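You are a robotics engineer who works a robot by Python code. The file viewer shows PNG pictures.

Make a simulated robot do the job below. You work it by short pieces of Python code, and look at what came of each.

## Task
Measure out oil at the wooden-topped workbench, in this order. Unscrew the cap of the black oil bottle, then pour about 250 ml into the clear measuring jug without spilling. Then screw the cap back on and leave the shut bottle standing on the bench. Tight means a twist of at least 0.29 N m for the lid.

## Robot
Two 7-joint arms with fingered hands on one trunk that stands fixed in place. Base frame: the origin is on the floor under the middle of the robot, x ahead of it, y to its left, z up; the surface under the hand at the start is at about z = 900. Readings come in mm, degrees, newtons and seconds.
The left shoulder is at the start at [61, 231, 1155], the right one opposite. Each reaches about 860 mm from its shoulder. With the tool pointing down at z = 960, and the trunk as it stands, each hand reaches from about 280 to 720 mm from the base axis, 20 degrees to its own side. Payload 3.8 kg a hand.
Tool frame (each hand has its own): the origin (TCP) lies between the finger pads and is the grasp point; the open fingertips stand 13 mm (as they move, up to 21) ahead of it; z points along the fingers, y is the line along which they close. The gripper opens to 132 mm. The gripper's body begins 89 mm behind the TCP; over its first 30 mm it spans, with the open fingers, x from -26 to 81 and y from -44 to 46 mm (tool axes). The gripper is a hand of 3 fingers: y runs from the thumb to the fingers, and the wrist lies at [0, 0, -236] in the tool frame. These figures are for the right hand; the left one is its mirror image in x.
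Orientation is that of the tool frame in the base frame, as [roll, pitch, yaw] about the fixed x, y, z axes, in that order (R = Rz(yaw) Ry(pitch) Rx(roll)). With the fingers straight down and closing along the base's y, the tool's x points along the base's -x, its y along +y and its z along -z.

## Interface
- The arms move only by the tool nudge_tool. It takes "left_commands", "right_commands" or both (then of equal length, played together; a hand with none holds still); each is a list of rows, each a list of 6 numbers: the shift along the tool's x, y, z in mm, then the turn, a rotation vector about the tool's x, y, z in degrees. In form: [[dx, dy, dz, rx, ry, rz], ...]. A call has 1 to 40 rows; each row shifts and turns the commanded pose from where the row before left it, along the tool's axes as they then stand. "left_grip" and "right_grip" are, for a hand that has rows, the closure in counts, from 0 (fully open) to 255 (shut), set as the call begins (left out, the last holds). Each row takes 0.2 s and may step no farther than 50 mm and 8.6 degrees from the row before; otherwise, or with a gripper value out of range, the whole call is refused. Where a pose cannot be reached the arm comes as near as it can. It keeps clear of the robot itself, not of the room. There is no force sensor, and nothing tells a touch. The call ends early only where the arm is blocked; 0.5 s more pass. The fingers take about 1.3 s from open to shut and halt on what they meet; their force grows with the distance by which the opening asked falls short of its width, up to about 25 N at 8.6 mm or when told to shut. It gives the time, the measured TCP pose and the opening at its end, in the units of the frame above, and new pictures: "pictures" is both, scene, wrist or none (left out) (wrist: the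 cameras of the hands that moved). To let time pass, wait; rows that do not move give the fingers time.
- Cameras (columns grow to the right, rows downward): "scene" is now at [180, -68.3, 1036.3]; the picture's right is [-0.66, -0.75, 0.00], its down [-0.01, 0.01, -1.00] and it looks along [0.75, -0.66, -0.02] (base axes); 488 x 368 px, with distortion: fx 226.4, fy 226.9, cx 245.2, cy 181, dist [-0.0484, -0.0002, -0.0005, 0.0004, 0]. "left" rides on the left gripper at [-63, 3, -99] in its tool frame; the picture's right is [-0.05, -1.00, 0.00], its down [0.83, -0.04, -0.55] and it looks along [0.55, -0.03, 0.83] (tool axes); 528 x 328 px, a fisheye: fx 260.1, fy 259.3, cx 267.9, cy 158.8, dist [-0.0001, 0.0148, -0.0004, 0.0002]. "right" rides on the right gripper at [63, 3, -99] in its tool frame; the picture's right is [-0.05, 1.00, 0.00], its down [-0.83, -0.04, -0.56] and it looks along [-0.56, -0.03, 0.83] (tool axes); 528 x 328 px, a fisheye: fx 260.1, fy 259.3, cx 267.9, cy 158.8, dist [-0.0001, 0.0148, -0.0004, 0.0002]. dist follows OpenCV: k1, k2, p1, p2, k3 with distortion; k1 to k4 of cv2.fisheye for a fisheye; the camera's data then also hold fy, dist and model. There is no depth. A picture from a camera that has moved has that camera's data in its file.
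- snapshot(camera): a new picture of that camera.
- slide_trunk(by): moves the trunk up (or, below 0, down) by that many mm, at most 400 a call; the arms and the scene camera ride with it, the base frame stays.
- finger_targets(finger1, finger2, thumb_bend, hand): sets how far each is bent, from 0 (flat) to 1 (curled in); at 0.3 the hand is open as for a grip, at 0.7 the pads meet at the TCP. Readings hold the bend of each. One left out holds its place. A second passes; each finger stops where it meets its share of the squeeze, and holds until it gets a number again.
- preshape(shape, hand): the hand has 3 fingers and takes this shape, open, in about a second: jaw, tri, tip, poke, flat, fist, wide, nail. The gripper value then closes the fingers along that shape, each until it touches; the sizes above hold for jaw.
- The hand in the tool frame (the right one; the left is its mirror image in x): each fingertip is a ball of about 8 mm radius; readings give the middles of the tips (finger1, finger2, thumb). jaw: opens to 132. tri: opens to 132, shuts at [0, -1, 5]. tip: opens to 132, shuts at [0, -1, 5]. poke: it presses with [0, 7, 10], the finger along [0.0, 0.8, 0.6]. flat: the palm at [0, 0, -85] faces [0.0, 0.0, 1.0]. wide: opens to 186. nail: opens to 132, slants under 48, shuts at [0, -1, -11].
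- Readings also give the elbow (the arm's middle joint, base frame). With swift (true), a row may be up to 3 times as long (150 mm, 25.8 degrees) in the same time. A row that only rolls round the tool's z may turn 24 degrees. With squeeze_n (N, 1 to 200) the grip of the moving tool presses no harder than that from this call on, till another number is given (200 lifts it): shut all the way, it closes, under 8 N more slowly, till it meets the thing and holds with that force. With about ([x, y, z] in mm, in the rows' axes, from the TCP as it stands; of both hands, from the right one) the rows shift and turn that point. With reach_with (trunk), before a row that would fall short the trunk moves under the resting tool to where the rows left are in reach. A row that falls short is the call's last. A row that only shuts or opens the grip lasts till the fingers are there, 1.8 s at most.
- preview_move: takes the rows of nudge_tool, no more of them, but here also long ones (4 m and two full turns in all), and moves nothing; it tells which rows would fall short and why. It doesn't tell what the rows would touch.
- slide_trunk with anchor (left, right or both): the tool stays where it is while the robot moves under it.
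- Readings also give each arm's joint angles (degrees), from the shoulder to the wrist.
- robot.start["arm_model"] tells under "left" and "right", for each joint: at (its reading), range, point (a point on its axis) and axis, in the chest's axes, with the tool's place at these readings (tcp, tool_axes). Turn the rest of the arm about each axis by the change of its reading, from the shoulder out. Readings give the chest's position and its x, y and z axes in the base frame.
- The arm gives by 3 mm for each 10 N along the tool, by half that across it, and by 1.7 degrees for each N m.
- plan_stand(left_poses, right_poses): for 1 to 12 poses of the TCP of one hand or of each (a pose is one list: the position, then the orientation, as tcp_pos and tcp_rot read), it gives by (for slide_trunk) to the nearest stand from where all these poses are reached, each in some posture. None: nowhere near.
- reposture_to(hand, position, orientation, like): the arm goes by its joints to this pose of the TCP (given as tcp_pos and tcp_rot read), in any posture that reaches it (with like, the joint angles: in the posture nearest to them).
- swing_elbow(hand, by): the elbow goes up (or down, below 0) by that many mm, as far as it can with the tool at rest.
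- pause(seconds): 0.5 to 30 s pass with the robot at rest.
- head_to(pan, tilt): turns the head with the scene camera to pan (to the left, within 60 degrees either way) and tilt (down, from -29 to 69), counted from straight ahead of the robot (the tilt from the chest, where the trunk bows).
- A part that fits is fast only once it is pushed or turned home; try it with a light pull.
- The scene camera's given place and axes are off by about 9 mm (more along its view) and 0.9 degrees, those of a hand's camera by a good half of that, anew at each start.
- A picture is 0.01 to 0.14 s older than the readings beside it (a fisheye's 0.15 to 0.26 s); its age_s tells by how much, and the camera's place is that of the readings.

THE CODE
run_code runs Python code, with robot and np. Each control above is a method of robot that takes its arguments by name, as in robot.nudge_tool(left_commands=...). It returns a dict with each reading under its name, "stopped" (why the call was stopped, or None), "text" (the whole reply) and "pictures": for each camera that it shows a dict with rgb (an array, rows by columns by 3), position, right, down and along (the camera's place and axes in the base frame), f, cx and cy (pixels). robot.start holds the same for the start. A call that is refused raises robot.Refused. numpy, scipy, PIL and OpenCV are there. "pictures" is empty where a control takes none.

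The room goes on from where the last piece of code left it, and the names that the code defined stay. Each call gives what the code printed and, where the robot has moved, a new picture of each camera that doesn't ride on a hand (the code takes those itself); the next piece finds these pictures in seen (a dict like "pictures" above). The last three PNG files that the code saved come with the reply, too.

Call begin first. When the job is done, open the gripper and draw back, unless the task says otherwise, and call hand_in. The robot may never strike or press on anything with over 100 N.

Request:
begin()

```text
The code runs in /workdir/runs/start0.
time_s: 0.0
left_tcp_pos: [304.0, -21.8, 1326.8]
left_tcp_rot: [-179.9, -0.1, -180.0]
left_finger_gap: 131.8
left_shape: jaw
left_bend: [0.3, 0.3, 0.3]
left_fingertips: [[-13.0, 73.6, 5.3], [12.3, 73.5, 5.0], [-0.1, -74.4, 4.2]]
left_joint angles: [161.5, 39.3, -74.4, 71.6, -40.0, 115.2, -7.1]
left_elbow: [252.4, 232.5, 1416.6]
right_tcp_pos: [305.3, -472.1, 1298.5]
right_tcp_rot: [180.0, -0.1, 179.9]
right_finger_gap: 131.9
right_shape: jaw
right_bend: [0.3, 0.3, 0.3]
right_fingertips: [[11.3, 74.0, 4.6], [-12.1, 74.1, 4.9], [0.6, -75.0, 3.5]]
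right_joint angles: [155.6, 24.3, 79.7, 80.3, 44.8, 115.2, 0.3]
right_elbow: [282.9, -211.8, 1389.4]
trunk travel left (down, up): [-425.0, 57.0]
chest position: [23.2, -1.1, 1128.1]
chest axes: [[0.9395, 0.0, -0.3425], [0.0, 1.0, 0.0], [0.3425, 0.0, 0.9395]]
head pan, tilt: [-41.5, 0.9]
at 0 s; pictures: scene
```

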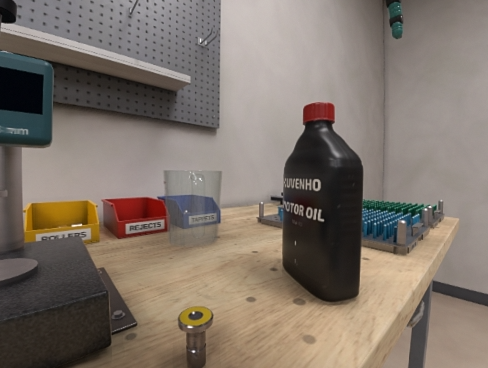

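```python
import pprint
s=robot.start
for k,v in s.items():
    if k not in('pictures','text'): print(k, v)
print({k:(v if k!='rgb' else v.shape) for k,v in s['pictures']['scene'].items()})
from PIL import Image
def save(p,name,scale=2):
    im=Image.fromarray(p['rgb'] if isinstance(p,dict) else p); im=im.resize((im.width*scale,im.height*scale),Image.LANCZOS); im.save(name)
save(s['pictures']['scene'],'scene.png',3)
for c in ('left','right'):
    r=robot.snapshot(camera=c)
    print(r['pictures'].keys())
    p=r['pictures'][c]
    print({k:(v if k!='rgb' else v.shape) for k,v in p.items()})
    save(p,c+'.png')
```

```text
stopped None
time_s 0.0
left_tcp_pos [304.0, -21.8, 1326.8]
left_tcp_rot [-179.9, -0.1, -180.0]
left_finger_gap 131.8
left_shape jaw
left_bend [0.3, 0.3, 0.3]
left_fingertips [[-13.0, 73.6, 5.3], [12.3, 73.5, 5.0], [-0.1, -74.4, 4.2]]
left_joint angles [161.5, 39.3, -74.4, 71.6, -40.0, 115.2, -7.1]
left_elbow [252.4, 232.5, 1416.6]
right_tcp_pos [305.3, -472.1, 1298.5]
right_tcp_rot [180.0, -0.1, 179.9]
right_finger_gap 131.9
right_shape jaw
right_bend [0.3, 0.3, 0.3]
right_fingertips [[11.3, 74.0, 4.6], [-12.1, 74.1, 4.9], [0.6, -75.0, 3.5]]
right_joint angles [155.6, 24.3, 79.7, 80.3, 44.8, 115.2, 0.3]
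right_elbow [282.9, -211.8, 1389.4]
trunk travel left (down, up) [-425.0, 57.0]
chest position [23.2, -1.1, 1128.1]
chest axes [[0.9395, 0.0, -0.3425], [0.0, 1.0, 0.0], [0.3425, 0.0, 0.9395]]
head pan, tilt [-41.5, 0.9]
arm_model {'left': {'at': [161.52, 39.31, -74.38, 71.57, -39.96, 115.16, -7.09], 'range': [[-66.0, 170.0], [-23.0, 147.0], [-147.0, 147.0], [2.0, 144.0], [-164.0, 164.0], [-115.0, 115.0], [-172.0, 172.0]], 'point': [[20.0, 173.9, 0.0], [26.5, 231.2, 38.0], [54.9, 240.8, 129.9], [117.0, 234.5, 348.8], [122.7, 161.0, 416.0], [114.5, -20.6, 504.9], [133.4, -20.7, 453.2]], 'axis': [[0.0, -0.9553, -0.2955], [-0.9484, -0.0937, 0.3028], [-0.2937, -0.1001, -0.9507], [0.9455, -0.1765, -0.2735], [0.0404, 0.8973, -0.4395], [0.9322, 0.1245, 0.3399], [-0.3428, 0.0018, 0.9394]], 'slides': [False, False, False, False, False, False, False], 'tcp': [195.5, -21.0, 282.9], 'tool_axes': [[-0.9394, -0.0011, -0.3428], [-0.0005, 1.0, -0.002], [0.3428, -0.0018, -0.9394]]}, 'right': {'at': [155.57, 24.34, 79.67, 80.3, 44.82, 115.16, 0.29], 'range': [[-66.0, 170.0], [-23.0, 147.0], [-147.0, 147.0], [2.0, 144.0], [-164.0, 164.0], [-115.0, 115.0], [-172.0, 172.0]], 'point': [[20.0, -173.9, 0.0], [28.4, -231.4, 37.2], [68.1, -217.1, 124.3], [154.4, -211.6, 334.8], [153.9, -288.8, 398.0], [125.2, -471.9, 479.1], [144.1, -471.9, 427.4]], 'axis': [[0.0, -0.9553, 0.2955], [0.9105, -0.1222, -0.395], [0.4103, 0.148, 0.8999], [0.8865, -0.2962, -0.3555], [-0.1417, -0.9052, 0.4008], [0.9393, 0.0048, 0.3431], [0.3431, 0.0002, -0.9393]], 'slides': [False, False, False, False, False, False, False], 'tcp': [206.3, -471.9, 257.1], 'tool_axes': [[-0.9393, 0.0002, -0.3431], [0.0001, 1.0, 0.0002], [0.3431, 0.0002, -0.9393]]}}
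{'position': array([ 180. ,  -68.3, 1036.3]), 'right': array([-0.6621, -0.7495,  0.    ]), 'down': array([-0.0117,  0.0103, -0.9999]), 'along': array([ 0.7494, -0.662 , -0.0156]), 'f': 226.4, 'cx': 245.2, 'cy': 181.0, 'fy': 226.9, 'dist': array([-0.0484, -0.0002, -0.0005,  0.0004,  0.    ]), 'model': 'radial', 'age_s': 0.034, 'rgb': (368, 488, 3)}
dict_keys(['left'])
{'position': array([ 366.8,  -17.6, 1427.1]), 'right': array([ 0.0546, -0.9985,  0.001 ]), 'down': array([-0.8311, -0.0449,  0.5543]), 'along': array([-0.5535, -0.031 , -0.8323]), 'f': 260.1, 'cx': 267.9, 'cy': 158.8, 'fy': 259.3, 'dist': array([-0.0001,  0.0148, -0.0004,  0.0002]), 'model': 'fisheye', 'age_s': 0.211, 'rgb': (328, 528, 3)}
dict_keys(['right'])
{'position': array([ 244.3, -467.9, 1398.4]), 'right': array([ 0.0515,  0.9986, -0.0015]), 'down': array([ 0.83  , -0.042 ,  0.5562]), 'along': array([ 0.5554, -0.0299, -0.8311]), 'f': 260.1, 'cx': 267.9, 'cy': 158.8, 'fy': 259.3, 'dist': array([-0.0001,  0.0148, -0.0004,  0.0002]), 'model': 'fisheye', 'age_s': 0.191, 'rgb': (328, 528, 3)}
at 0 s; pictures: scene.png, left.png, right.png
```

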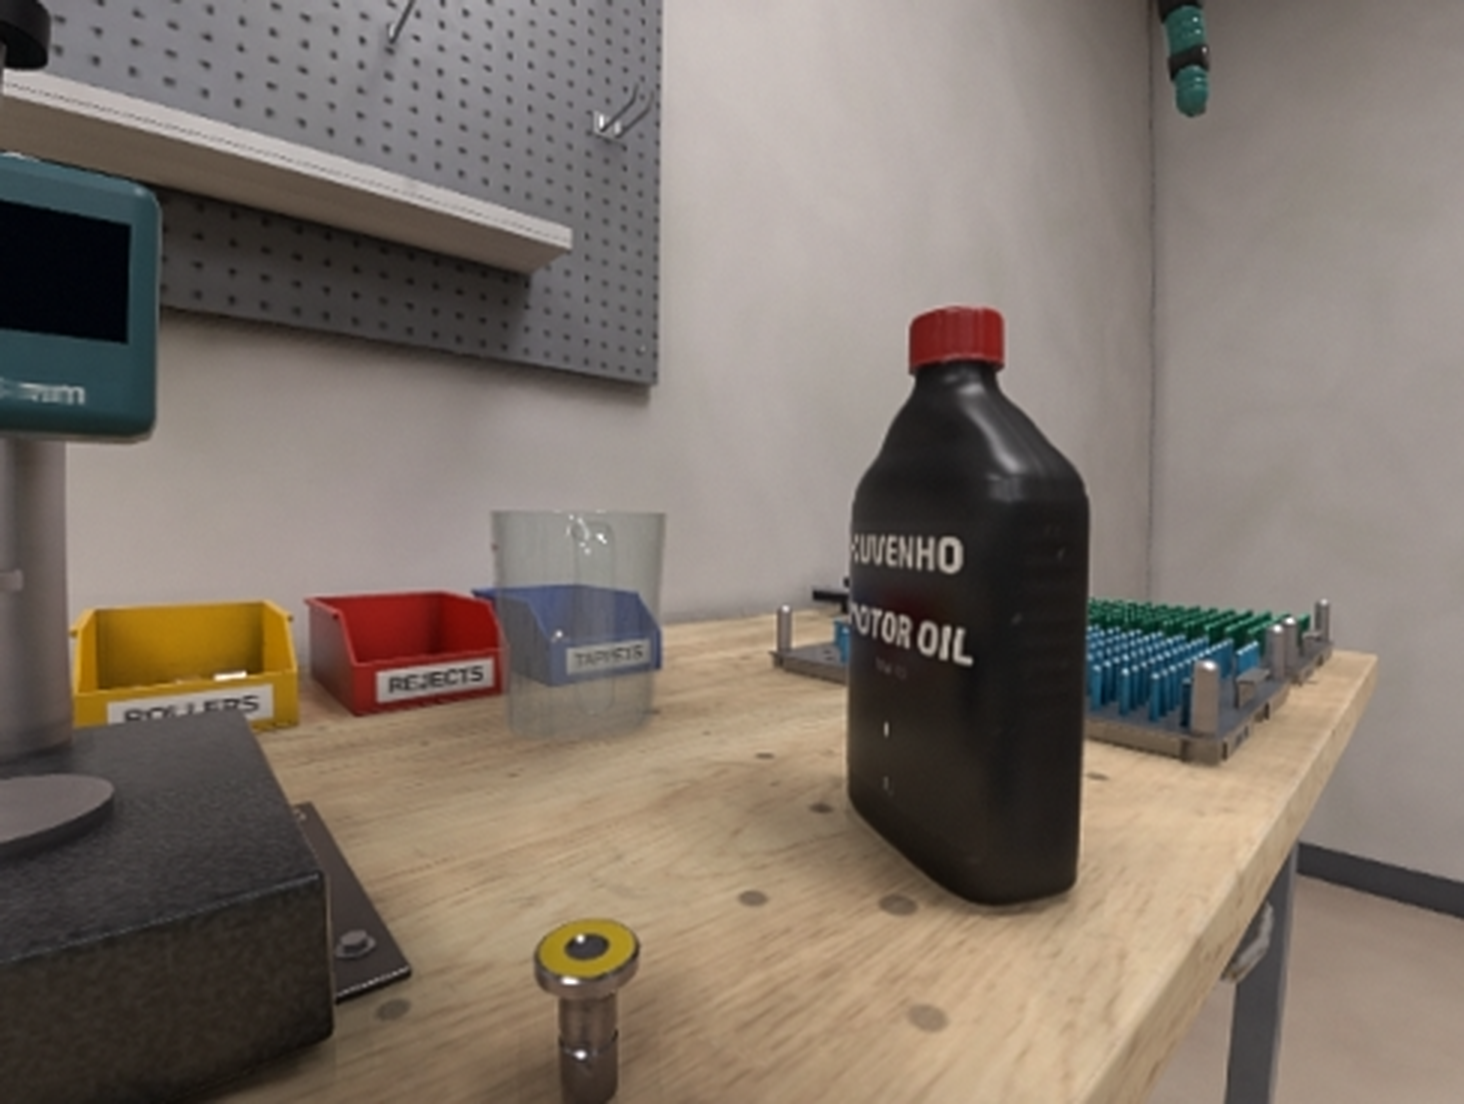

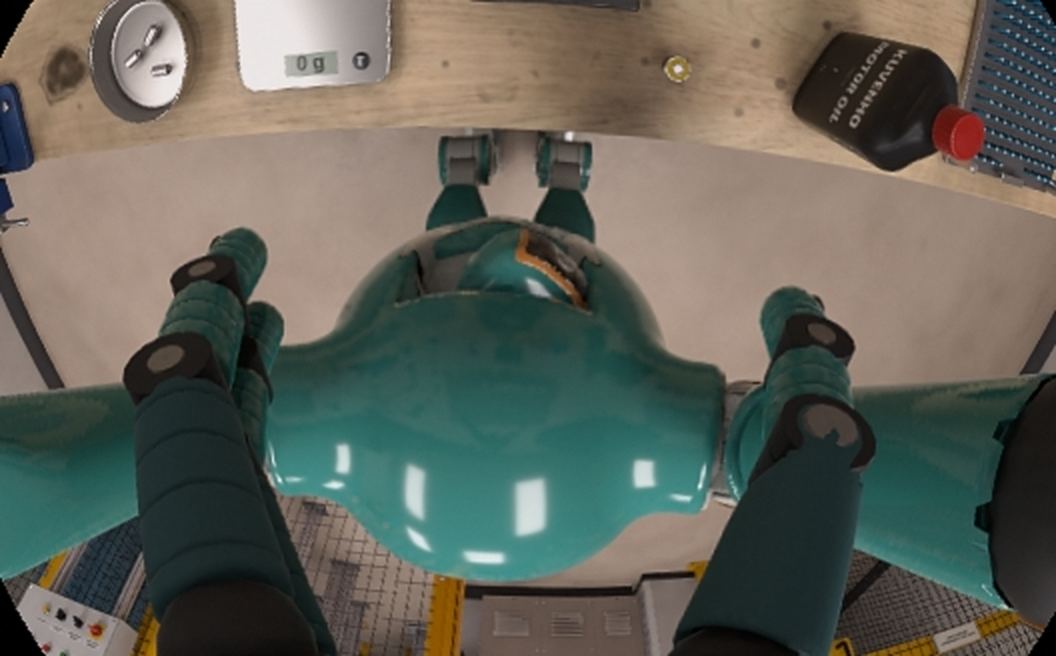

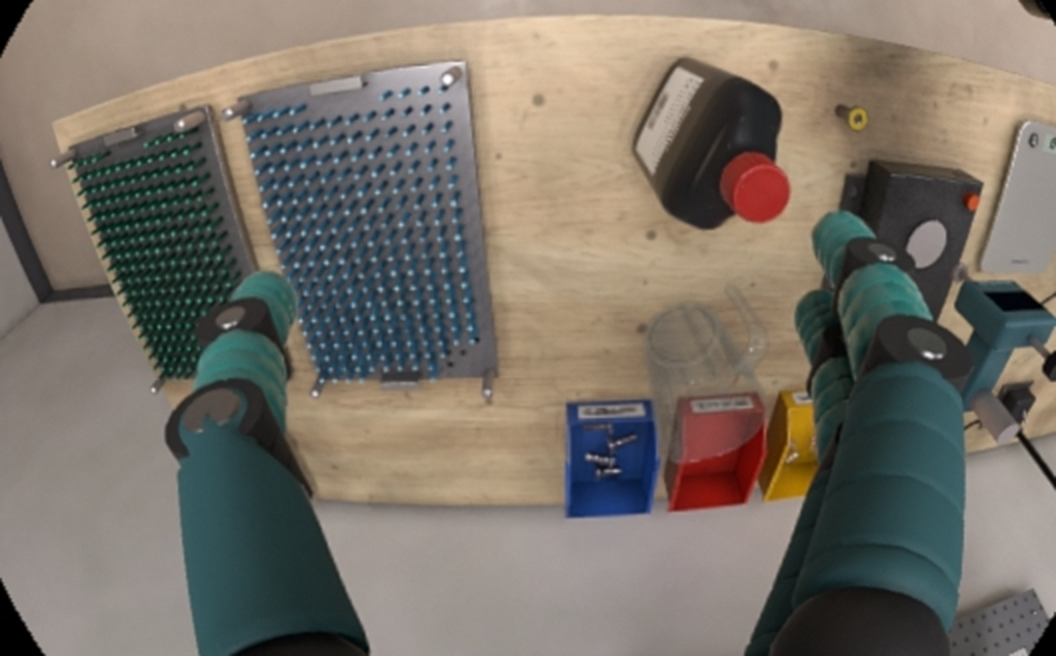

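```python
import cv2
from scipy.spatial.transform import Rotation as Rot
def Rm(rpy): return Rot.from_euler('xyz',rpy,degrees=True).as_matrix()
def rpy(R): return Rot.from_matrix(R).as_euler('xyz',degrees=True)
def K(p): return np.array([[p['f'],0,p['cx']],[0,p['fy'],p['cy']],[0,0,1.]])
def ray(p,u,v):
    pt=np.array([[[u,v]]],float)
    if p['model']=='fisheye':
        x=(u-p['cx'])/p['f']; y=(v-p['cy'])/p['fy']; td=np.hypot(x,y); k=p['dist']; t=td
        for _ in range(20):
            t=td/(1+k[0]*t**2+k[1]*t**4+k[2]*t**6+k[3]*t**8)
        d=np.array([np.sin(t)*x/max(td,1e-9),np.sin(t)*y/max(td,1e-9),np.cos(t)])
    else:
        n=cv2.undistortPoints(pt,K(p),np.array(p['dist']))[0,0]; d=np.array([n[0],n[1],1])
    d=d[0]*p['right']+d[1]*p['down']+d[2]*p['along']
    return d/np.linalg.norm(d)
def onz(p,u,v,z):
    d=ray(p,u,v); return p['position']+d*(z-p['position'][2])/d[2]
def proj(p,X):
    X=np.atleast_2d(np.array(X,float))-p['position']
    c=np.stack([X@p['right'],X@p['down'],X@p['along']],1)
    if p['model']=='fisheye':
        r=np.hypot(c[:,0],c[:,1]); t=np.arctan2(r,c[:,2]); k=p['dist']
        td=t*(1+k[0]*t**2+k[1]*t**4+k[2]*t**6+k[3]*t**8)
        return np.stack([p['cx']+p['f']*td*c[:,0]/np.maximum(r,1e-9),p['cy']+p['fy']*td*c[:,1]/np.maximum(r,1e-9)],1)
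    return cv2.projectPoints(c,np.zeros(3),np.zeros(3),K(p),np.array(p['dist']))[0][:,0]
def tri(obs):
    A=np.zeros((3,3));b=np.zeros(3)
    for p,u,v in obs:
        d=ray(p,u,v);M=np.eye(3)-np.outer(d,d);A+=M;b+=M@p['position']
    X=np.linalg.solve(A,b)
    return X,[np.round(proj(p,X)[0]-[u,v],1) for p,u,v in obs]
def crop(p,box,name,scale=6,pts=None):
    im=Image.fromarray(p['rgb']).crop(box); im=im.resize((im.width*scale,im.height*scale),Image.BICUBIC)
    a=np.array(im)
    if pts is not None:
        for q in proj(p,pts):
            cv2.circle(a,(int((q[0]+.5-box[0])*scale),int((q[1]+.5-box[1])*scale)),2,(0,255,0),-1)
    Image.fromarray(a).save(name)
np.set_printoptions(precision=1,suppress=True)
S0=s['pictures']['scene']
L0=robot.snapshot(camera='left')['pictures']['left']; R0=robot.snapshot(camera='right')['pictures']['right']
print('cap',tri([(S0,319,103),(L0,483,67),(R0,380,96)]))
print('tappet',tri([(S0,196,316),(L0,338.5,34),(R0,428.5,59)]))
H={}
for pan in (0,40):
    r=robot.head_to(pan=pan,tilt=5)
    H[pan]=r['pictures']['scene']; save(H[pan],f'h{pan}.png',2); print(H[pan]['position'],H[pan]['along'])
r=robot.head_to(pan=-35,tilt=-15); H[-35]=r['pictures']['scene']; save(H[-35],'h-35.png',2);print(H[-35]['position'],H[-35]['along'])
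```

```text
cap (array([ 341.9, -338.3, 1128.2]), [array([-2.3,  5.3]), array([3.9, 2.3]), array([ 4.3, -1.5])])
tappet (array([ 329.4, -151.9,  932.1]), [array([ 1.6, -1.4]), array([-0.4, -1.4]), array([ 0.2, -1.2])])
[ 207.2    0.1 1028.9] [ 1.   0.  -0.1]
[ 182.7   67.3 1028.9] [ 0.8  0.6 -0.1]
[ 186.8  -59.1 1038. ] [ 0.8 -0.6  0. ]
at 5 s; pictures: scene, h0.png, h40.png, h-35.png
```

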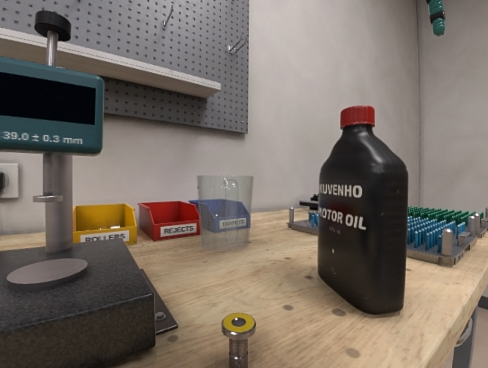

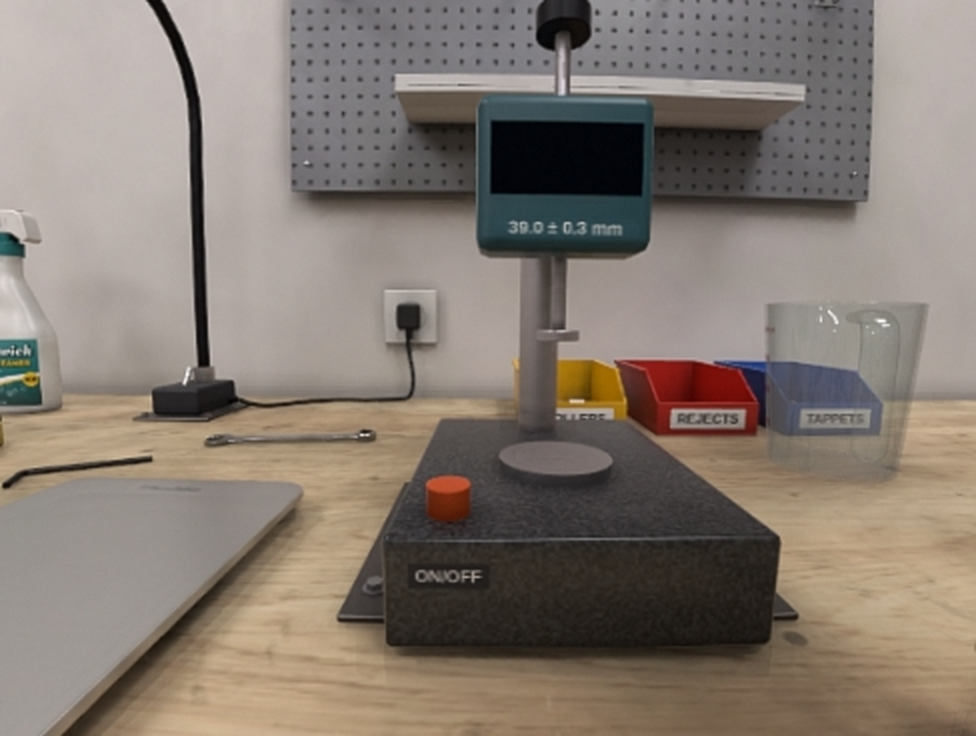

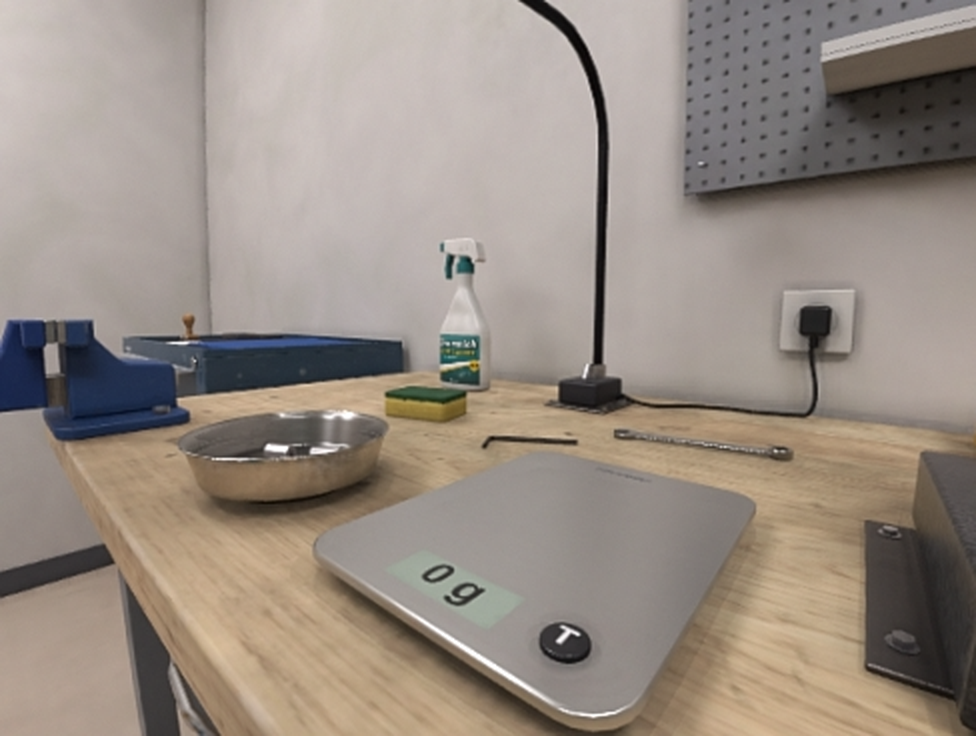

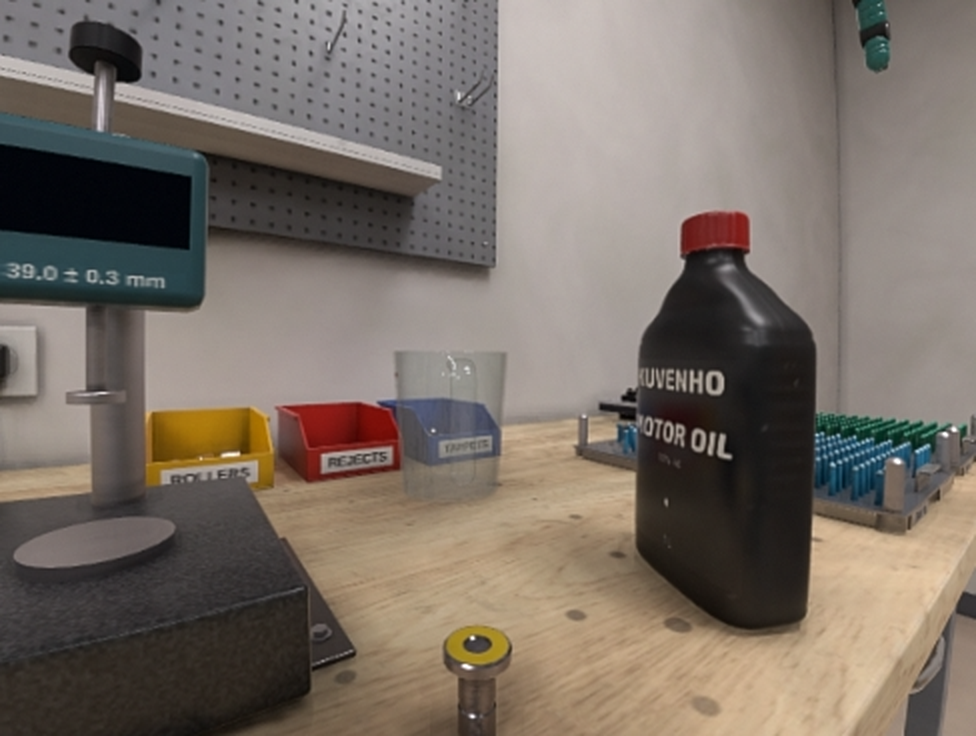

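```python
print(r['text'])
np.set_printoptions(precision=1,suppress=True)
for n,(u,v) in dict(edge1=(300,7),edge2=(400,11),edgeR=(28,62),trayA=(233,31),trayB=(248,187),jugbase=(341,166),binblue=(284,205),gaugeFR=(432,85),knot=(269,50),knot2=(325,117),back=(250,254)).items():
    print(n,onz(R0,u,v,900))
print('gauge knob',tri([(H[0],282,10),(H[-35],52,22)]))
crop(R0,(300,10,420,250),'c1.png',5)
crop(H[0],(370,135,480,250),'c2.png',8)
crop(S0,(150,150,240,260),'c3.png',8)
```

```text
time_s: 4.8
left_tcp_pos: [304.0, -21.8, 1326.8]
left_tcp_rot: [-179.9, -0.1, -180.0]
left_finger_gap: 131.8
left_shape: jaw
left_bend: [0.3, 0.3, 0.3]
left_fingertips: [[-13.0, 73.6, 5.3], [12.3, 73.5, 5.0], [-0.1, -74.4, 4.2]]
left_joint angles: [161.5, 39.3, -74.4, 71.6, -40.0, 115.2, -7.1]
left_elbow: [252.4, 232.5, 1416.6]
right_tcp_pos: [305.3, -472.1, 1298.5]
right_tcp_rot: [180.0, -0.1, 179.9]
right_finger_gap: 131.9
right_shape: jaw
right_bend: [0.3, 0.3, 0.3]
right_fingertips: [[11.3, 74.0, 4.6], [-12.1, 74.1, 4.9], [0.6, -75.0, 3.5]]
right_joint angles: [155.6, 24.3, 79.7, 80.3, 44.8, 115.2, 0.3]
right_elbow: [282.9, -211.8, 1389.4]
trunk travel left (down, up): [-425.0, 57.0]
chest position: [23.2, -1.1, 1128.1]
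chest axes: [[0.9395, 0.0, -0.3425], [0.0, 1.0, 0.0], [0.3425, 0.0, 0.9395]]
head pan, tilt: [-35.1, -0.1]
cut short: leg 1
edge1 [ 248.6 -410.6  900. ]
edge2 [ 244.  -211.5  900. ]
edgeR [  252.1 -1075.7   900. ]
trayA [ 288.2 -535.8  900. ]
trayB [ 659.9 -540.   900. ]
jugbase [ 607.2 -310.7  900. ]
binblue [ 727.3 -450.8  900. ]
gaugeFR [ 396.9 -108.9  900. ]
knot [ 330. -471.  900.]
knot2 [ 476.3 -359.   900. ]
back [ 948.4 -563.4  900. ]
gauge knob (array([ 406.4,  -30.8, 1159.4]), [array([-0.3, -1.9]), array([0.6, 2.1])])
at 5 s; pictures: c1.png, c2.png, c3.png
```

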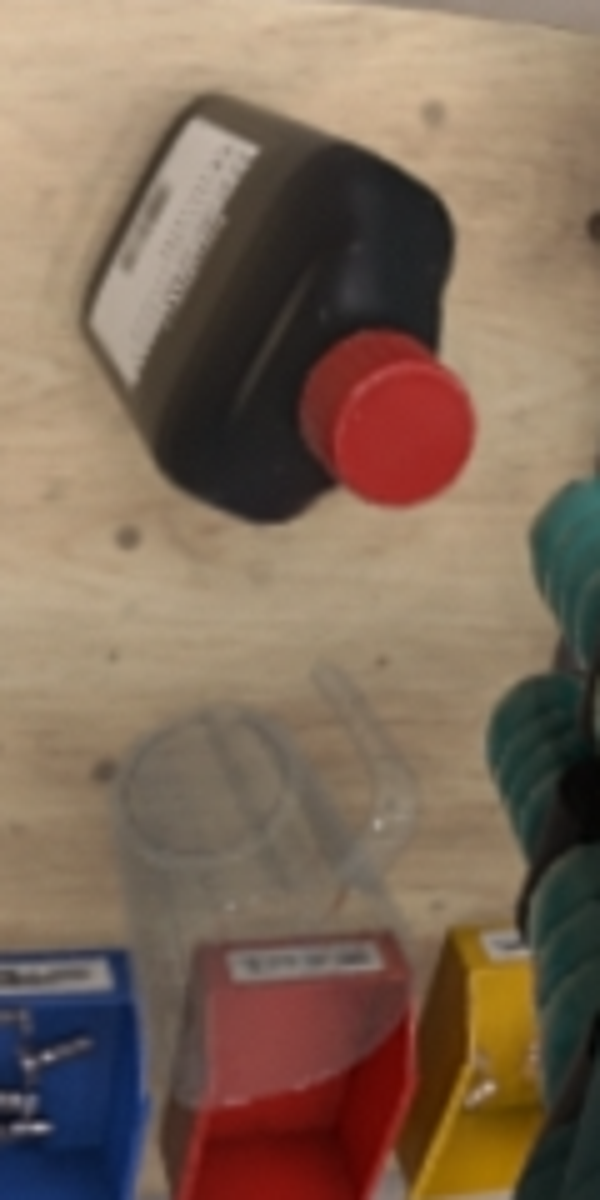

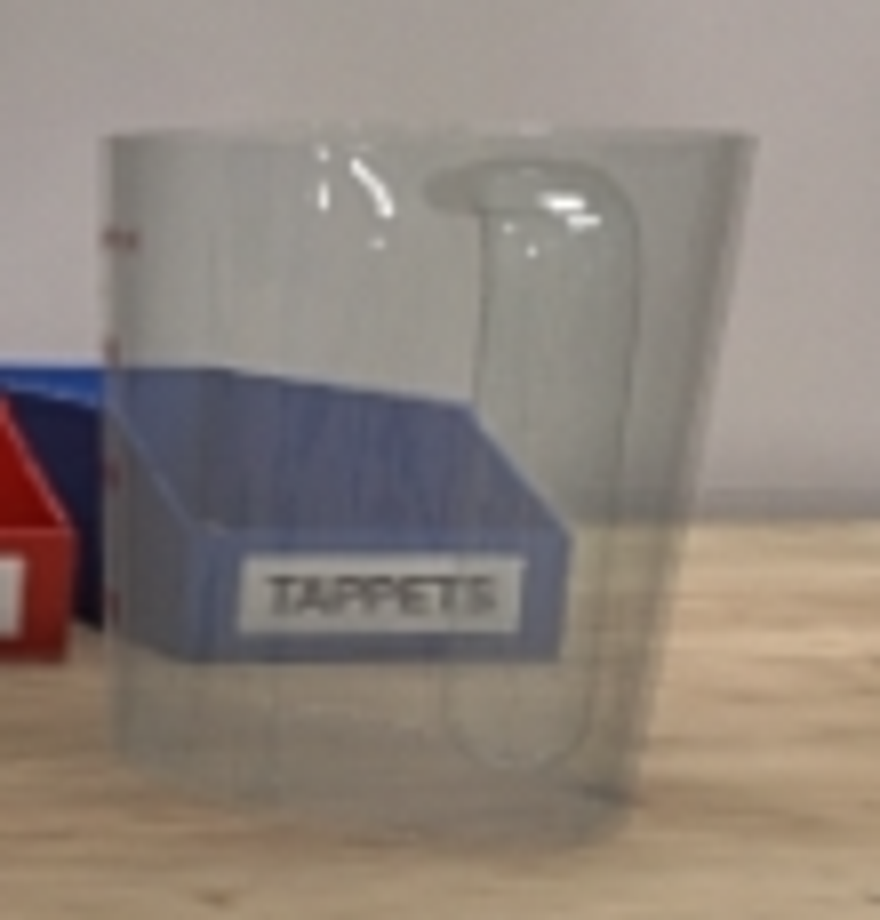

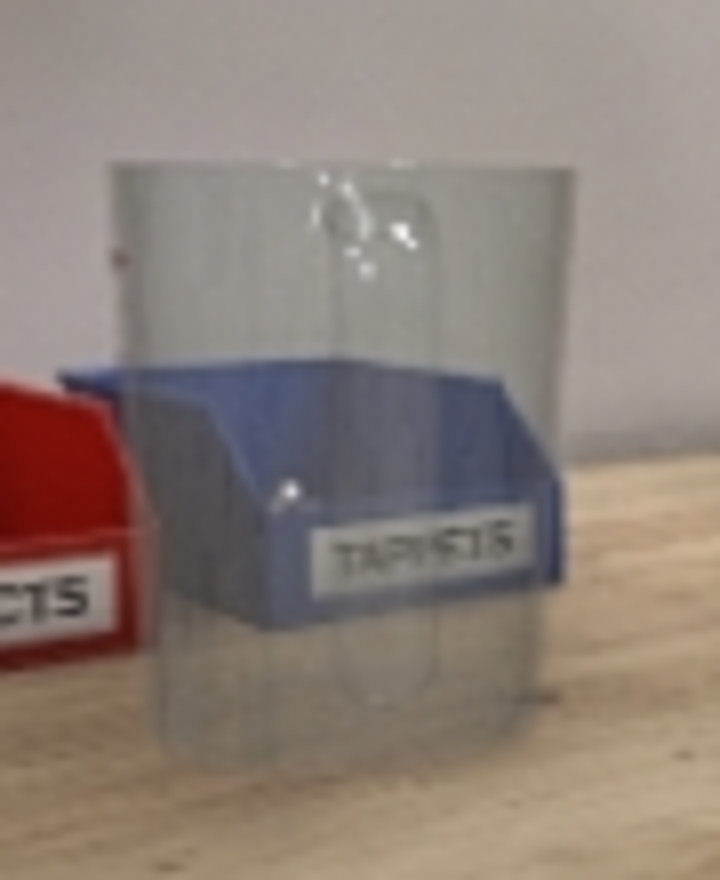

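```python
from scipy.optimize import least_squares
from scipy.spatial.transform import Slerp
AM=s['arm_model']
ST={'r':r}
def upd(r):
    ST['r']=r
    if r.get('stopped'): print('STOPPED:',r['stopped'])
    return r
def pose(h,r=None):
    r=r or ST['r']; return np.array(r[h+'_tcp_pos'],float),Rm(r[h+'_tcp_rot'])
def chest(r=None):
    r=r or ST['r']; return np.array(r['chest position'],float),np.array(r['chest axes'],float).T
def fk(h,q,ch=None):
    m=AM[h]; c,C=ch or chest()
    R=np.eye(3); t=np.zeros(3); pts=[]
    for i in range(7):
        p=np.array(m['point'][i]); a=np.array(m['axis'][i]); a=a/np.linalg.norm(a)
        pts.append(R@p+t)
        Ri=Rot.from_rotvec(a*np.radians(q[i]-m['at'][i])).as_matrix()
        t=t+R@(p-Ri@p); R=R@Ri
    P=R@np.array(m['tcp'])+t; T=R@np.array(m['tool_axes']).T
    return c+C@P, C@T, np.array([c+C@x for x in pts])
for h in('left','right'):
    P,T,pts=fk(h,r[h+'_joint angles']); print(P,rpy(T)); print(pts)
def ik(h,P,T,q0,ch=None,w=0.02):
    m=AM[h]; lo=np.array(m['range'])[:,0]+1; hi=np.array(m['range'])[:,1]-1
    q0=np.clip(np.array(q0,float),lo+.01,hi-.01)
    def f(q):
        p,t,_=fk(h,q,ch)
        return np.r_[p-P,np.degrees(Rot.from_matrix(t@T.T).as_rotvec())*4,w*(q-q0)]
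    o=least_squares(f,q0,bounds=(lo,hi),max_nfev=60)
    e=f(o.x); return o.x,np.linalg.norm(e[:3]),np.linalg.norm(e[3:6])/4
def frame(z,y):
    z=np.array(z,float);z/=np.linalg.norm(z);y=np.array(y,float);y=y-z*(y@z);y/=np.linalg.norm(y);return np.stack([np.cross(y,z),y,z],1)
def rows_from(poses,P0,T0):
    rows=[]
    for P,T in poses:
        rows.append([float(x) for x in np.r_[T0.T@(P-P0),np.degrees(Rot.from_matrix(T0.T@T).as_rotvec())]]); P0,T0=P,T
    return rows
def interp(P0,T0,P1,T1,step=25,astep=6,n=None):
    ang=np.degrees(Rot.from_matrix(T0.T@T1).magnitude())
    n=n or int(max(1,np.ceil(np.linalg.norm(P1-P0)/step),np.ceil(ang/astep)))
    sl=Slerp([0,1],Rot.from_matrix([T0,T1]))
    return [(P0+(P1-P0)*i/n,sl(i/n).as_matrix()) for i in range(1,n+1)]
def show(h):
    r=ST['r']; print(h,'t',r['time_s'],r[h+'_tcp_pos'],r[h+'_tcp_rot'],'gap',r[h+'_finger_gap'],'q',r[h+'_joint angles'],'el',r[h+'_elbow'],'chest',r['chest position'])
def pv(h,P,T):
    P0,T0=pose(h); o=robot.preview_move(**{h+'_commands':rows_from(interp(P0,T0,np.array(P,float),T,45,8),P0,T0)}); print(o['text'])
import inspect
print([x for x in dir(robot) if not x.startswith('_')])
P0,T0=pose('right')
pv('right',[480,-330,1230],T0)
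```

```text
[ 304.   -21.9 1326.6] [-180.     0.  -179.9]
[[  42.   172.8 1121.2]
 [  61.1  230.1 1154.7]
 [ 119.3  239.7 1231.3]
 [ 252.7  233.4 1415.6]
 [ 281.1  159.8 1476.8]
 [ 303.8  -21.9 1562.9]
 [ 303.9  -21.9 1507.9]]
[ 305.2 -472.6 1299.1] [ 180.    0. -180.]
[[  42.  -175.  1121.2]
 [  62.6 -232.5 1153.3]
 [ 129.7 -218.1 1221.6]
 [ 282.8 -212.5 1389.8]
 [ 304.1 -289.6 1449.4]
 [ 305.  -472.7 1535.4]
 [ 305.1 -472.7 1480.4]]
['Refused', 'start']
every row is in reach
right fingertips at the last pose, as now bent (base frame): [[468.0, -256.0, 1226.0], [492.0, -256.0, 1226.0], [480.0, -405.0, 1227.0]]
at 5 s; pictures: scene
```

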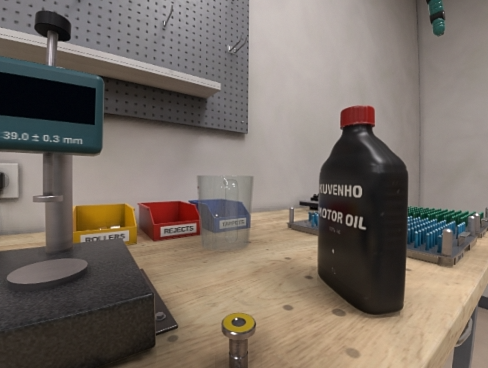

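```python
def play(h,poses,pictures=None,**kw):
    P0,T0=pose(h); rows=rows_from(poses,P0,T0); r=None
    for i in range(0,len(rows),40):
        a={h+'_commands':rows[i:i+40]}; a.update(kw)
        if pictures and i+40>=len(rows): a['pictures']=pictures
        r=upd(robot.nudge_tool(**a))
        ex=[l for l in r['text'].split('\n') if not any(l.startswith(k) for k in('time_s','left_','right_','trunk travel','chest','head'))]
        if ex: print('NOTE',ex)
        if r.get('stopped'): break
    return r
def goto(h,P,T,step=25,astep=6,pictures=None,quiet=False,**kw):
    P0,T0=pose(h); P=np.array(P,float)
    r=play(h,interp(P0,T0,P,T,step,astep),pictures,**kw)
    P1,T1=pose(h)
    if not quiet: show(h); print('   err',P1-P,round(float(np.degrees(Rot.from_matrix(T1@T.T).magnitude())),2))
    return r
def snap(c):
    return robot.snapshot(camera=c)['pictures'][c]
Td=frame([0,0,-1],[0,1,0])
goto('right',[330,-340,1240],Td)
R1=snap('right'); save(R1,'r1.png',2)
goto('right',[520,-320,1180],Td)
R2=snap('right'); save(R2,'r2.png',2)
```

```text
NOTE ["right joints allow a turn about the tool's z of: [0.0, -190.0]"]
right t 7.0 [327.8, -342.1, 1239.7] [-179.9, -0.1, 179.9] gap 131.9 q [167.3, 0.0, 101.7, 103.1, 39.5, 102.6, 17.9] el [222.3, -74.5, 1390.1] chest [23.3, -0.3, 1128.4]
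   err [-2.2 -2.1 -0.3] 0.17
NOTE ["right joints allow a turn about the tool's z of: [0.0, -230.0]"]
right t 9.3 [521.2, -317.8, 1180.0] [180.0, -0.2, 179.9] gap 131.9 q [160.4, 14.4, 132.5, 71.7, 42.1, 92.7, 51.6] el [277.3, -149.3, 1379.3] chest [23.5, -0.3, 1128.6]
   err [1.2 2.2 0. ] 0.22
at 9 s; pictures: scene, r1.png, r2.png
```

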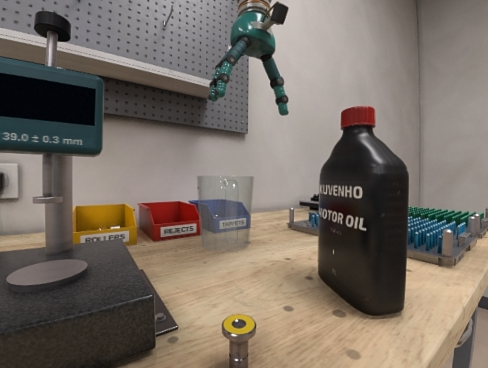

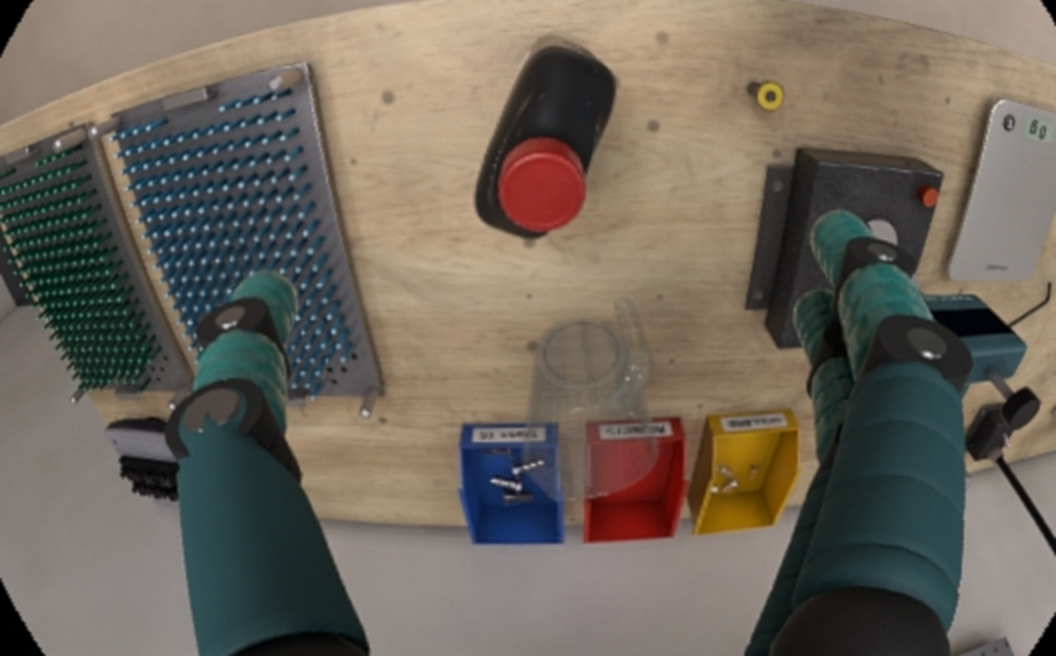

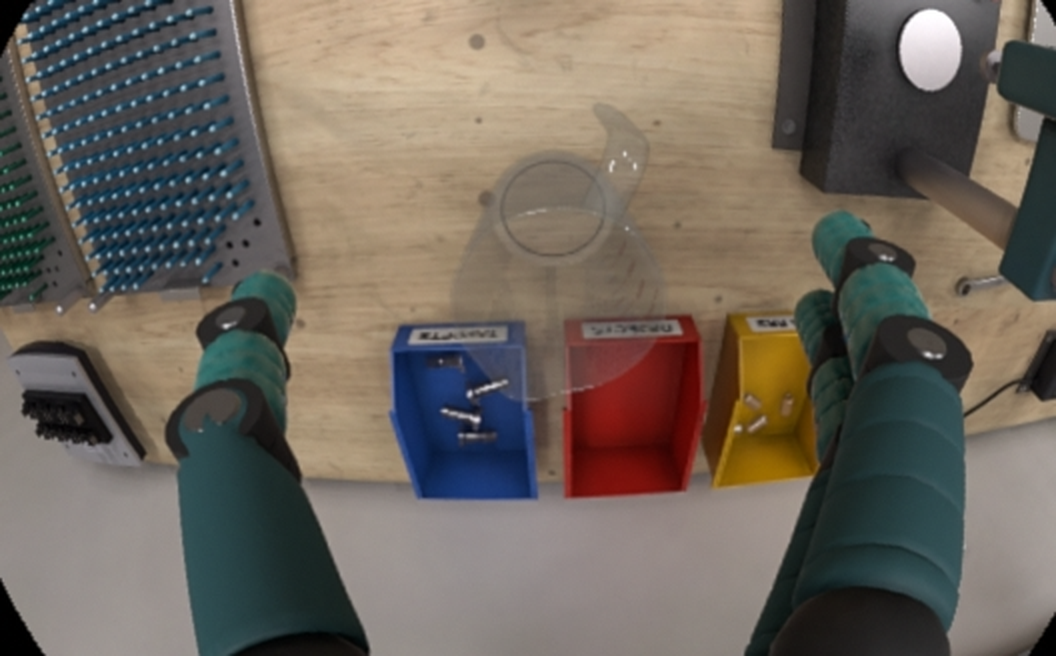

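```python
S2=seen['scene']
crop(R2,(210,40,350,215),'c1.png',7)
crop(R1,(220,10,330,130),'c2.png',8)
print('knot2',tri([(R0,325.5,117.3),(R1,265,120.5),(R2,238.5,20.5)]))
print('knot3',tri([(R0,321,164),(R1,266,173),(R2,243,99.5)]))
print('knot1',tri([(R0,269,50),(R1,194,48.5)]))
print('knot4',tri([(R0,386.5,32.5),(R1,330.5,19)]))
print('tappet',tri([(L0,338.5,34),(R0,428.5,59),(R1,385,48)]))
print('cap',tri([(R0,381,96),(R1,271.5,96)]))
```

```text
knot2 (array([ 478.9, -356.2,  892.7]), [array([ 0. , -0.6]), array([-0.4,  0.8]), array([ 0.5, -0. ])])
knot3 (array([ 602.7, -360.2,  892.8]), [array([-0.3, -0.3]), array([0.1, 0.6]), array([ 0.3, -0.4])])
knot1 (array([ 330.8, -470.9,  888.9]), [array([ 0. , -0.6]), array([-0. ,  0.6])])
knot4 (array([ 291. , -237.2,  897.3]), [array([-0. , -0.1]), array([-0. ,  0.1])])
tappet (array([ 329.8, -153. ,  934.9]), [array([ 0.5, -1.4]), array([ 0.5, -0.7]), array([-0. , -0.8])])
cap (array([ 346.3, -339.2, 1121.3]), [array([-0. , -0.1]), array([-0. ,  0.2])])
at 9 s; pictures: c1.png, c2.png
```

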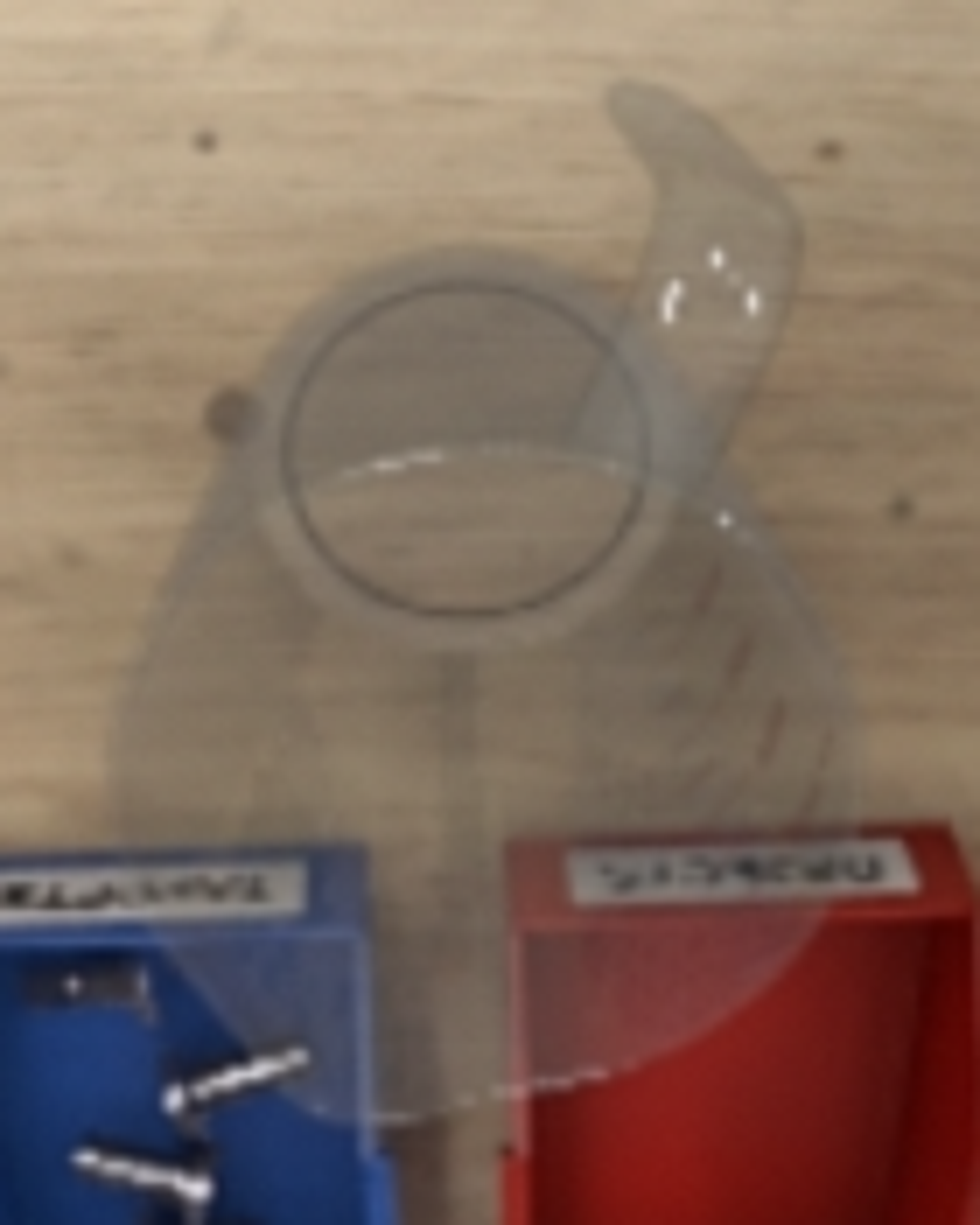

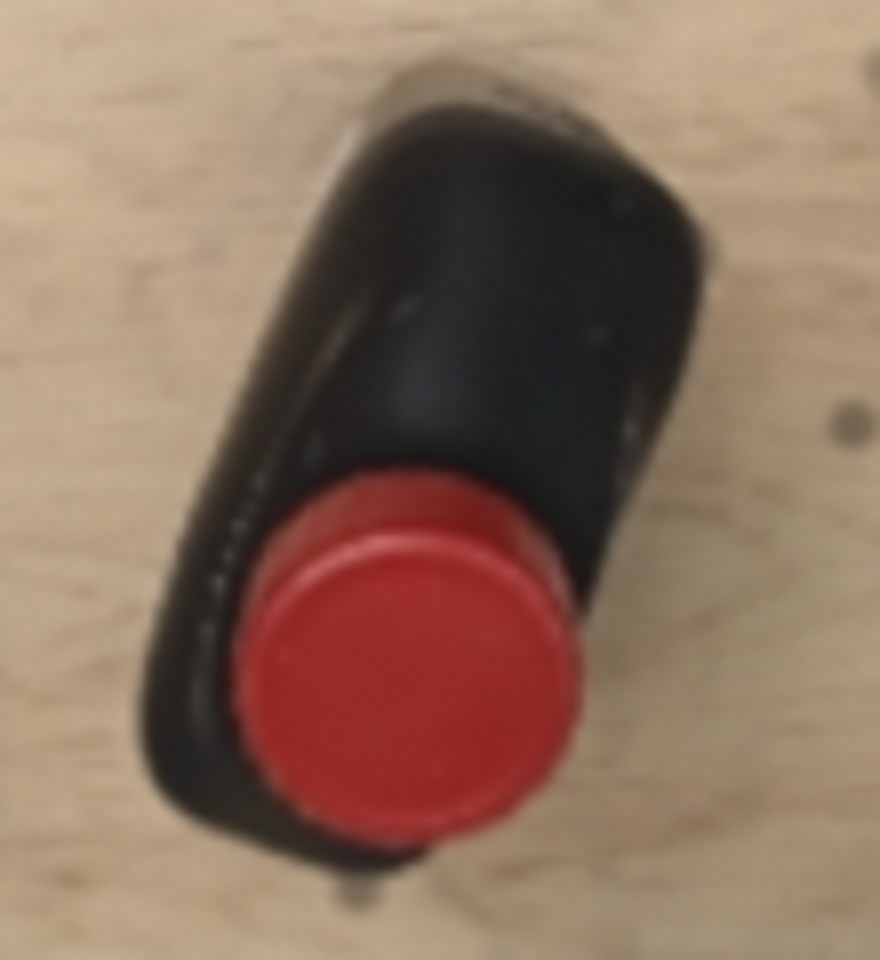

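```python
def cpx(box,scale,pts): return [((x)/scale+box[0]-.5,(y)/scale+box[1]-.5) for x,y in pts]
def circ(c,r,n=72):
    t=np.linspace(0,2*np.pi,n,endpoint=False); return np.stack([c[0]+r*np.cos(t),c[1]+r*np.sin(t),np.full(n,c[2])],1)
def fitcirc(p,px,z):
    X=np.array([onz(p,u,v,z) for u,v in px])[:,:2]
    o=least_squares(lambda a:np.linalg.norm(X-a[:2],axis=1)-a[2],np.r_[X.mean(0),30]); return o.x,np.abs(o.fun).max()
b=(210,40,350,215)
for z in (893,897,900): print('jug base outer',z,fitcirc(R2,cpx(b,7,[(470,243),(330,290),(247,450),(300,580),(470,650),(620,590),(590,280)]),z))
print('jug base ring',fitcirc(R2,cpx(b,7,[(465,284),(285,450),(465,615),(648,450)]),897))
for z in (1035,1045,1055): print('jug rim',z,fitcirc(R2,cpx(b,7,[(340,478),(480,447),(620,466),(725,520),(820,620),(865,760),(840,890),(740,1005),(600,1075),(105,780),(150,590),(140,910)]),z))
b=(220,10,330,130)
for z in (1115,1121,1127): print('cap',z,fitcirc(R1,cpx(b,8,[(405,528),(240,690),(405,848),(580,690),(290,575),(525,575),(530,800),(285,800)]),z))
for z in (1040,1055):
    X=np.array([onz(R1,u,v,z) for u,v in cpx(b,8,[(365,190),(160,660),(700,300),(600,580),(500,110),(660,185),(200,825),(330,865)])]); print(X)
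    d=X[1]-X[0]; print(np.degrees(np.arctan2(d[1],d[0])));d=X[3]-X[2]; print(np.degrees(np.arctan2(d[1],d[0])))
X=np.array([onz(R0,u,v,897) for u,v in cpx((300,10,420,250),5,[(190,105),(88,310)])]); print(X); d=X[1]-X[0]; print(np.degrees(np.arctan2(d[1],d[0])))
X=np.array([onz(S0,u/3,v/3,897) for u,v in [(858,815),(950,892)]]); print(X); d=X[0]-X[1]; print(np.degrees(np.arctan2(d[1],d[0])))
crop(S0,(270,90,380,310),'c1.png',5)
```

```text
jug base outer 893 (array([ 615.1, -308.7,   50.1]), np.float64(0.35173270877965734))
jug base outer 897 (array([ 613.5, -308.7,   49.6]), np.float64(0.34809910641101993))
jug base outer 900 (array([ 612.3, -308.8,   49.2]), np.float64(0.34537390459941975))
jug base ring (array([ 613.4, -308.7,   40.7]), np.float64(0.22427788387723524))
jug rim 1035 (array([ 618.9, -310.1,   61.6]), np.float64(2.478261557300833))
jug rim 1045 (array([ 612.5, -310.3,   59.1]), np.float64(2.3771905311399593))
jug rim 1055 (array([ 606. , -310.5,   56.6]), np.float64(2.276119505037933))
cap 1115 (array([ 348.5, -340. ,   19.4]), np.float64(0.2608866883079024))
cap 1121 (array([ 346.3, -339.9,   18.8]), np.float64(0.25388615120872515))
cap 1127 (array([ 344.2, -339.9,   18.3]), np.float64(0.2468856140372644))
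[[ 298.8 -343.1 1040. ]
 [ 367.9 -378.  1040. ]
 [ 316.4 -296.6 1040. ]
 [ 358.7 -311.6 1040. ]
 [ 288.1 -324.  1040. ]
 [ 299.4 -302.1 1040. ]
 [ 395.7 -374.4 1040. ]
 [ 403.8 -354.6 1040. ]]
-26.742715226996992
-19.571085729374172
[[ 297.2 -342.8 1055. ]
 [ 362.9 -375.9 1055. ]
 [ 313.9 -298.7 1055. ]
 [ 354.1 -312.9 1055. ]
 [ 287.1 -324.6 1055. ]
 [ 297.8 -303.8 1055. ]
 [ 389.3 -372.6 1055. ]
 [ 396.9 -353.7 1055. ]]
-26.742715226996975
-19.571085729374165
[[ 293.3 -339.3  897. ]
 [ 376.7 -378.3  897. ]]
-25.081776523988502
[[ 387.4 -332.2  897. ]
 [ 317.3 -300.6  897. ]]
-24.236767523696898
at 9 s; pictures: c1.png
```

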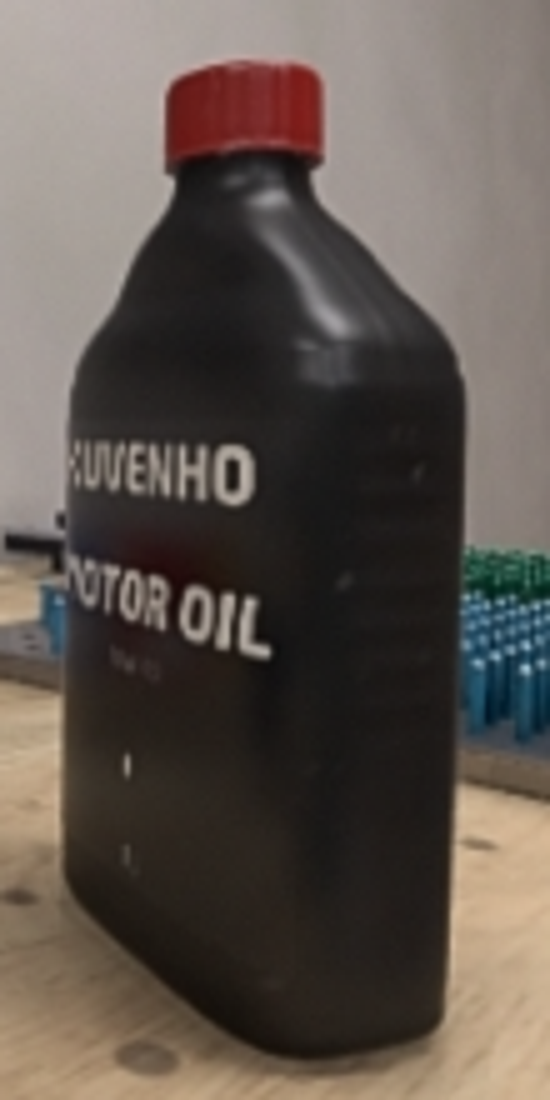

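```python
CH0=chest()
r=upd(robot.slide_trunk(by=57)); print(r['text'])
CH1=chest()
B0=np.array([346,-339.]); BY=-24
def Tside(yaw,pitch=0):
    z=np.array([np.cos(np.radians(yaw))*np.cos(np.radians(pitch)),np.sin(np.radians(yaw))*np.cos(np.radians(pitch)),-np.sin(np.radians(pitch))])
    y=np.array([np.sin(np.radians(yaw)),-np.cos(np.radians(yaw)),0]); return frame(z,y)
for pit in (0,10,20):
  for back in (0,90):
    T=Tside(BY,pit); P=np.r_[B0,985]-back*T[:,2]
    o=robot.plan_stand(right_poses=[[float(x) for x in np.r_[P,rpy(T)]]]); print(pit,back,o['text'][:300])
```

```text
time_s: 10.9
left_tcp_pos: [303.3, -21.4, 1381.6]
left_tcp_rot: [180.0, -0.2, -180.0]
left_finger_gap: 131.8
left_shape: jaw
left_bend: [0.3, 0.3, 0.3]
left_fingertips: [[-13.0, 73.6, 5.3], [12.3, 73.5, 5.0], [-0.1, -74.4, 4.2]]
left_joint angles: [148.8, 35.8, -78.6, 64.3, -40.9, 114.7, -16.7]
left_elbow: [211.4, 220.7, 1474.0]
right_tcp_pos: [520.9, -316.9, 1238.1]
right_tcp_rot: [-179.8, 0.2, -179.9]
right_finger_gap: 131.9
right_shape: jaw
right_bend: [0.3, 0.3, 0.3]
right_fingertips: [[11.3, 74.0, 4.6], [-12.1, 74.1, 4.9], [0.6, -75.0, 3.5]]
right_joint angles: [140.4, 14.7, 131.6, 57.8, 48.3, 98.2, 55.6]
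right_elbow: [268.3, -172.1, 1408.6]
trunk travel left (down, up): [-482.0, 0.0]
chest position: [-17.2, 0.5, 1182.3]
chest axes: [[0.9918, 0.0, -0.1278], [0.0, 1.0, -0.0001], [0.1278, 0.0001, 0.9918]]
head pan, tilt: [-35.1, -0.1]
solution.py:74: UserWarning: Gimbal lock detected. Setting third angle to zero since it is not possible to uniquely determine all angles.
0 0 by: None
0 90 by: None
10 0 by: -400.0
10 90 by: -400.0
20 0 by: -400.0
20 90 by: -400.0
at 11 s; pictures: scene
```

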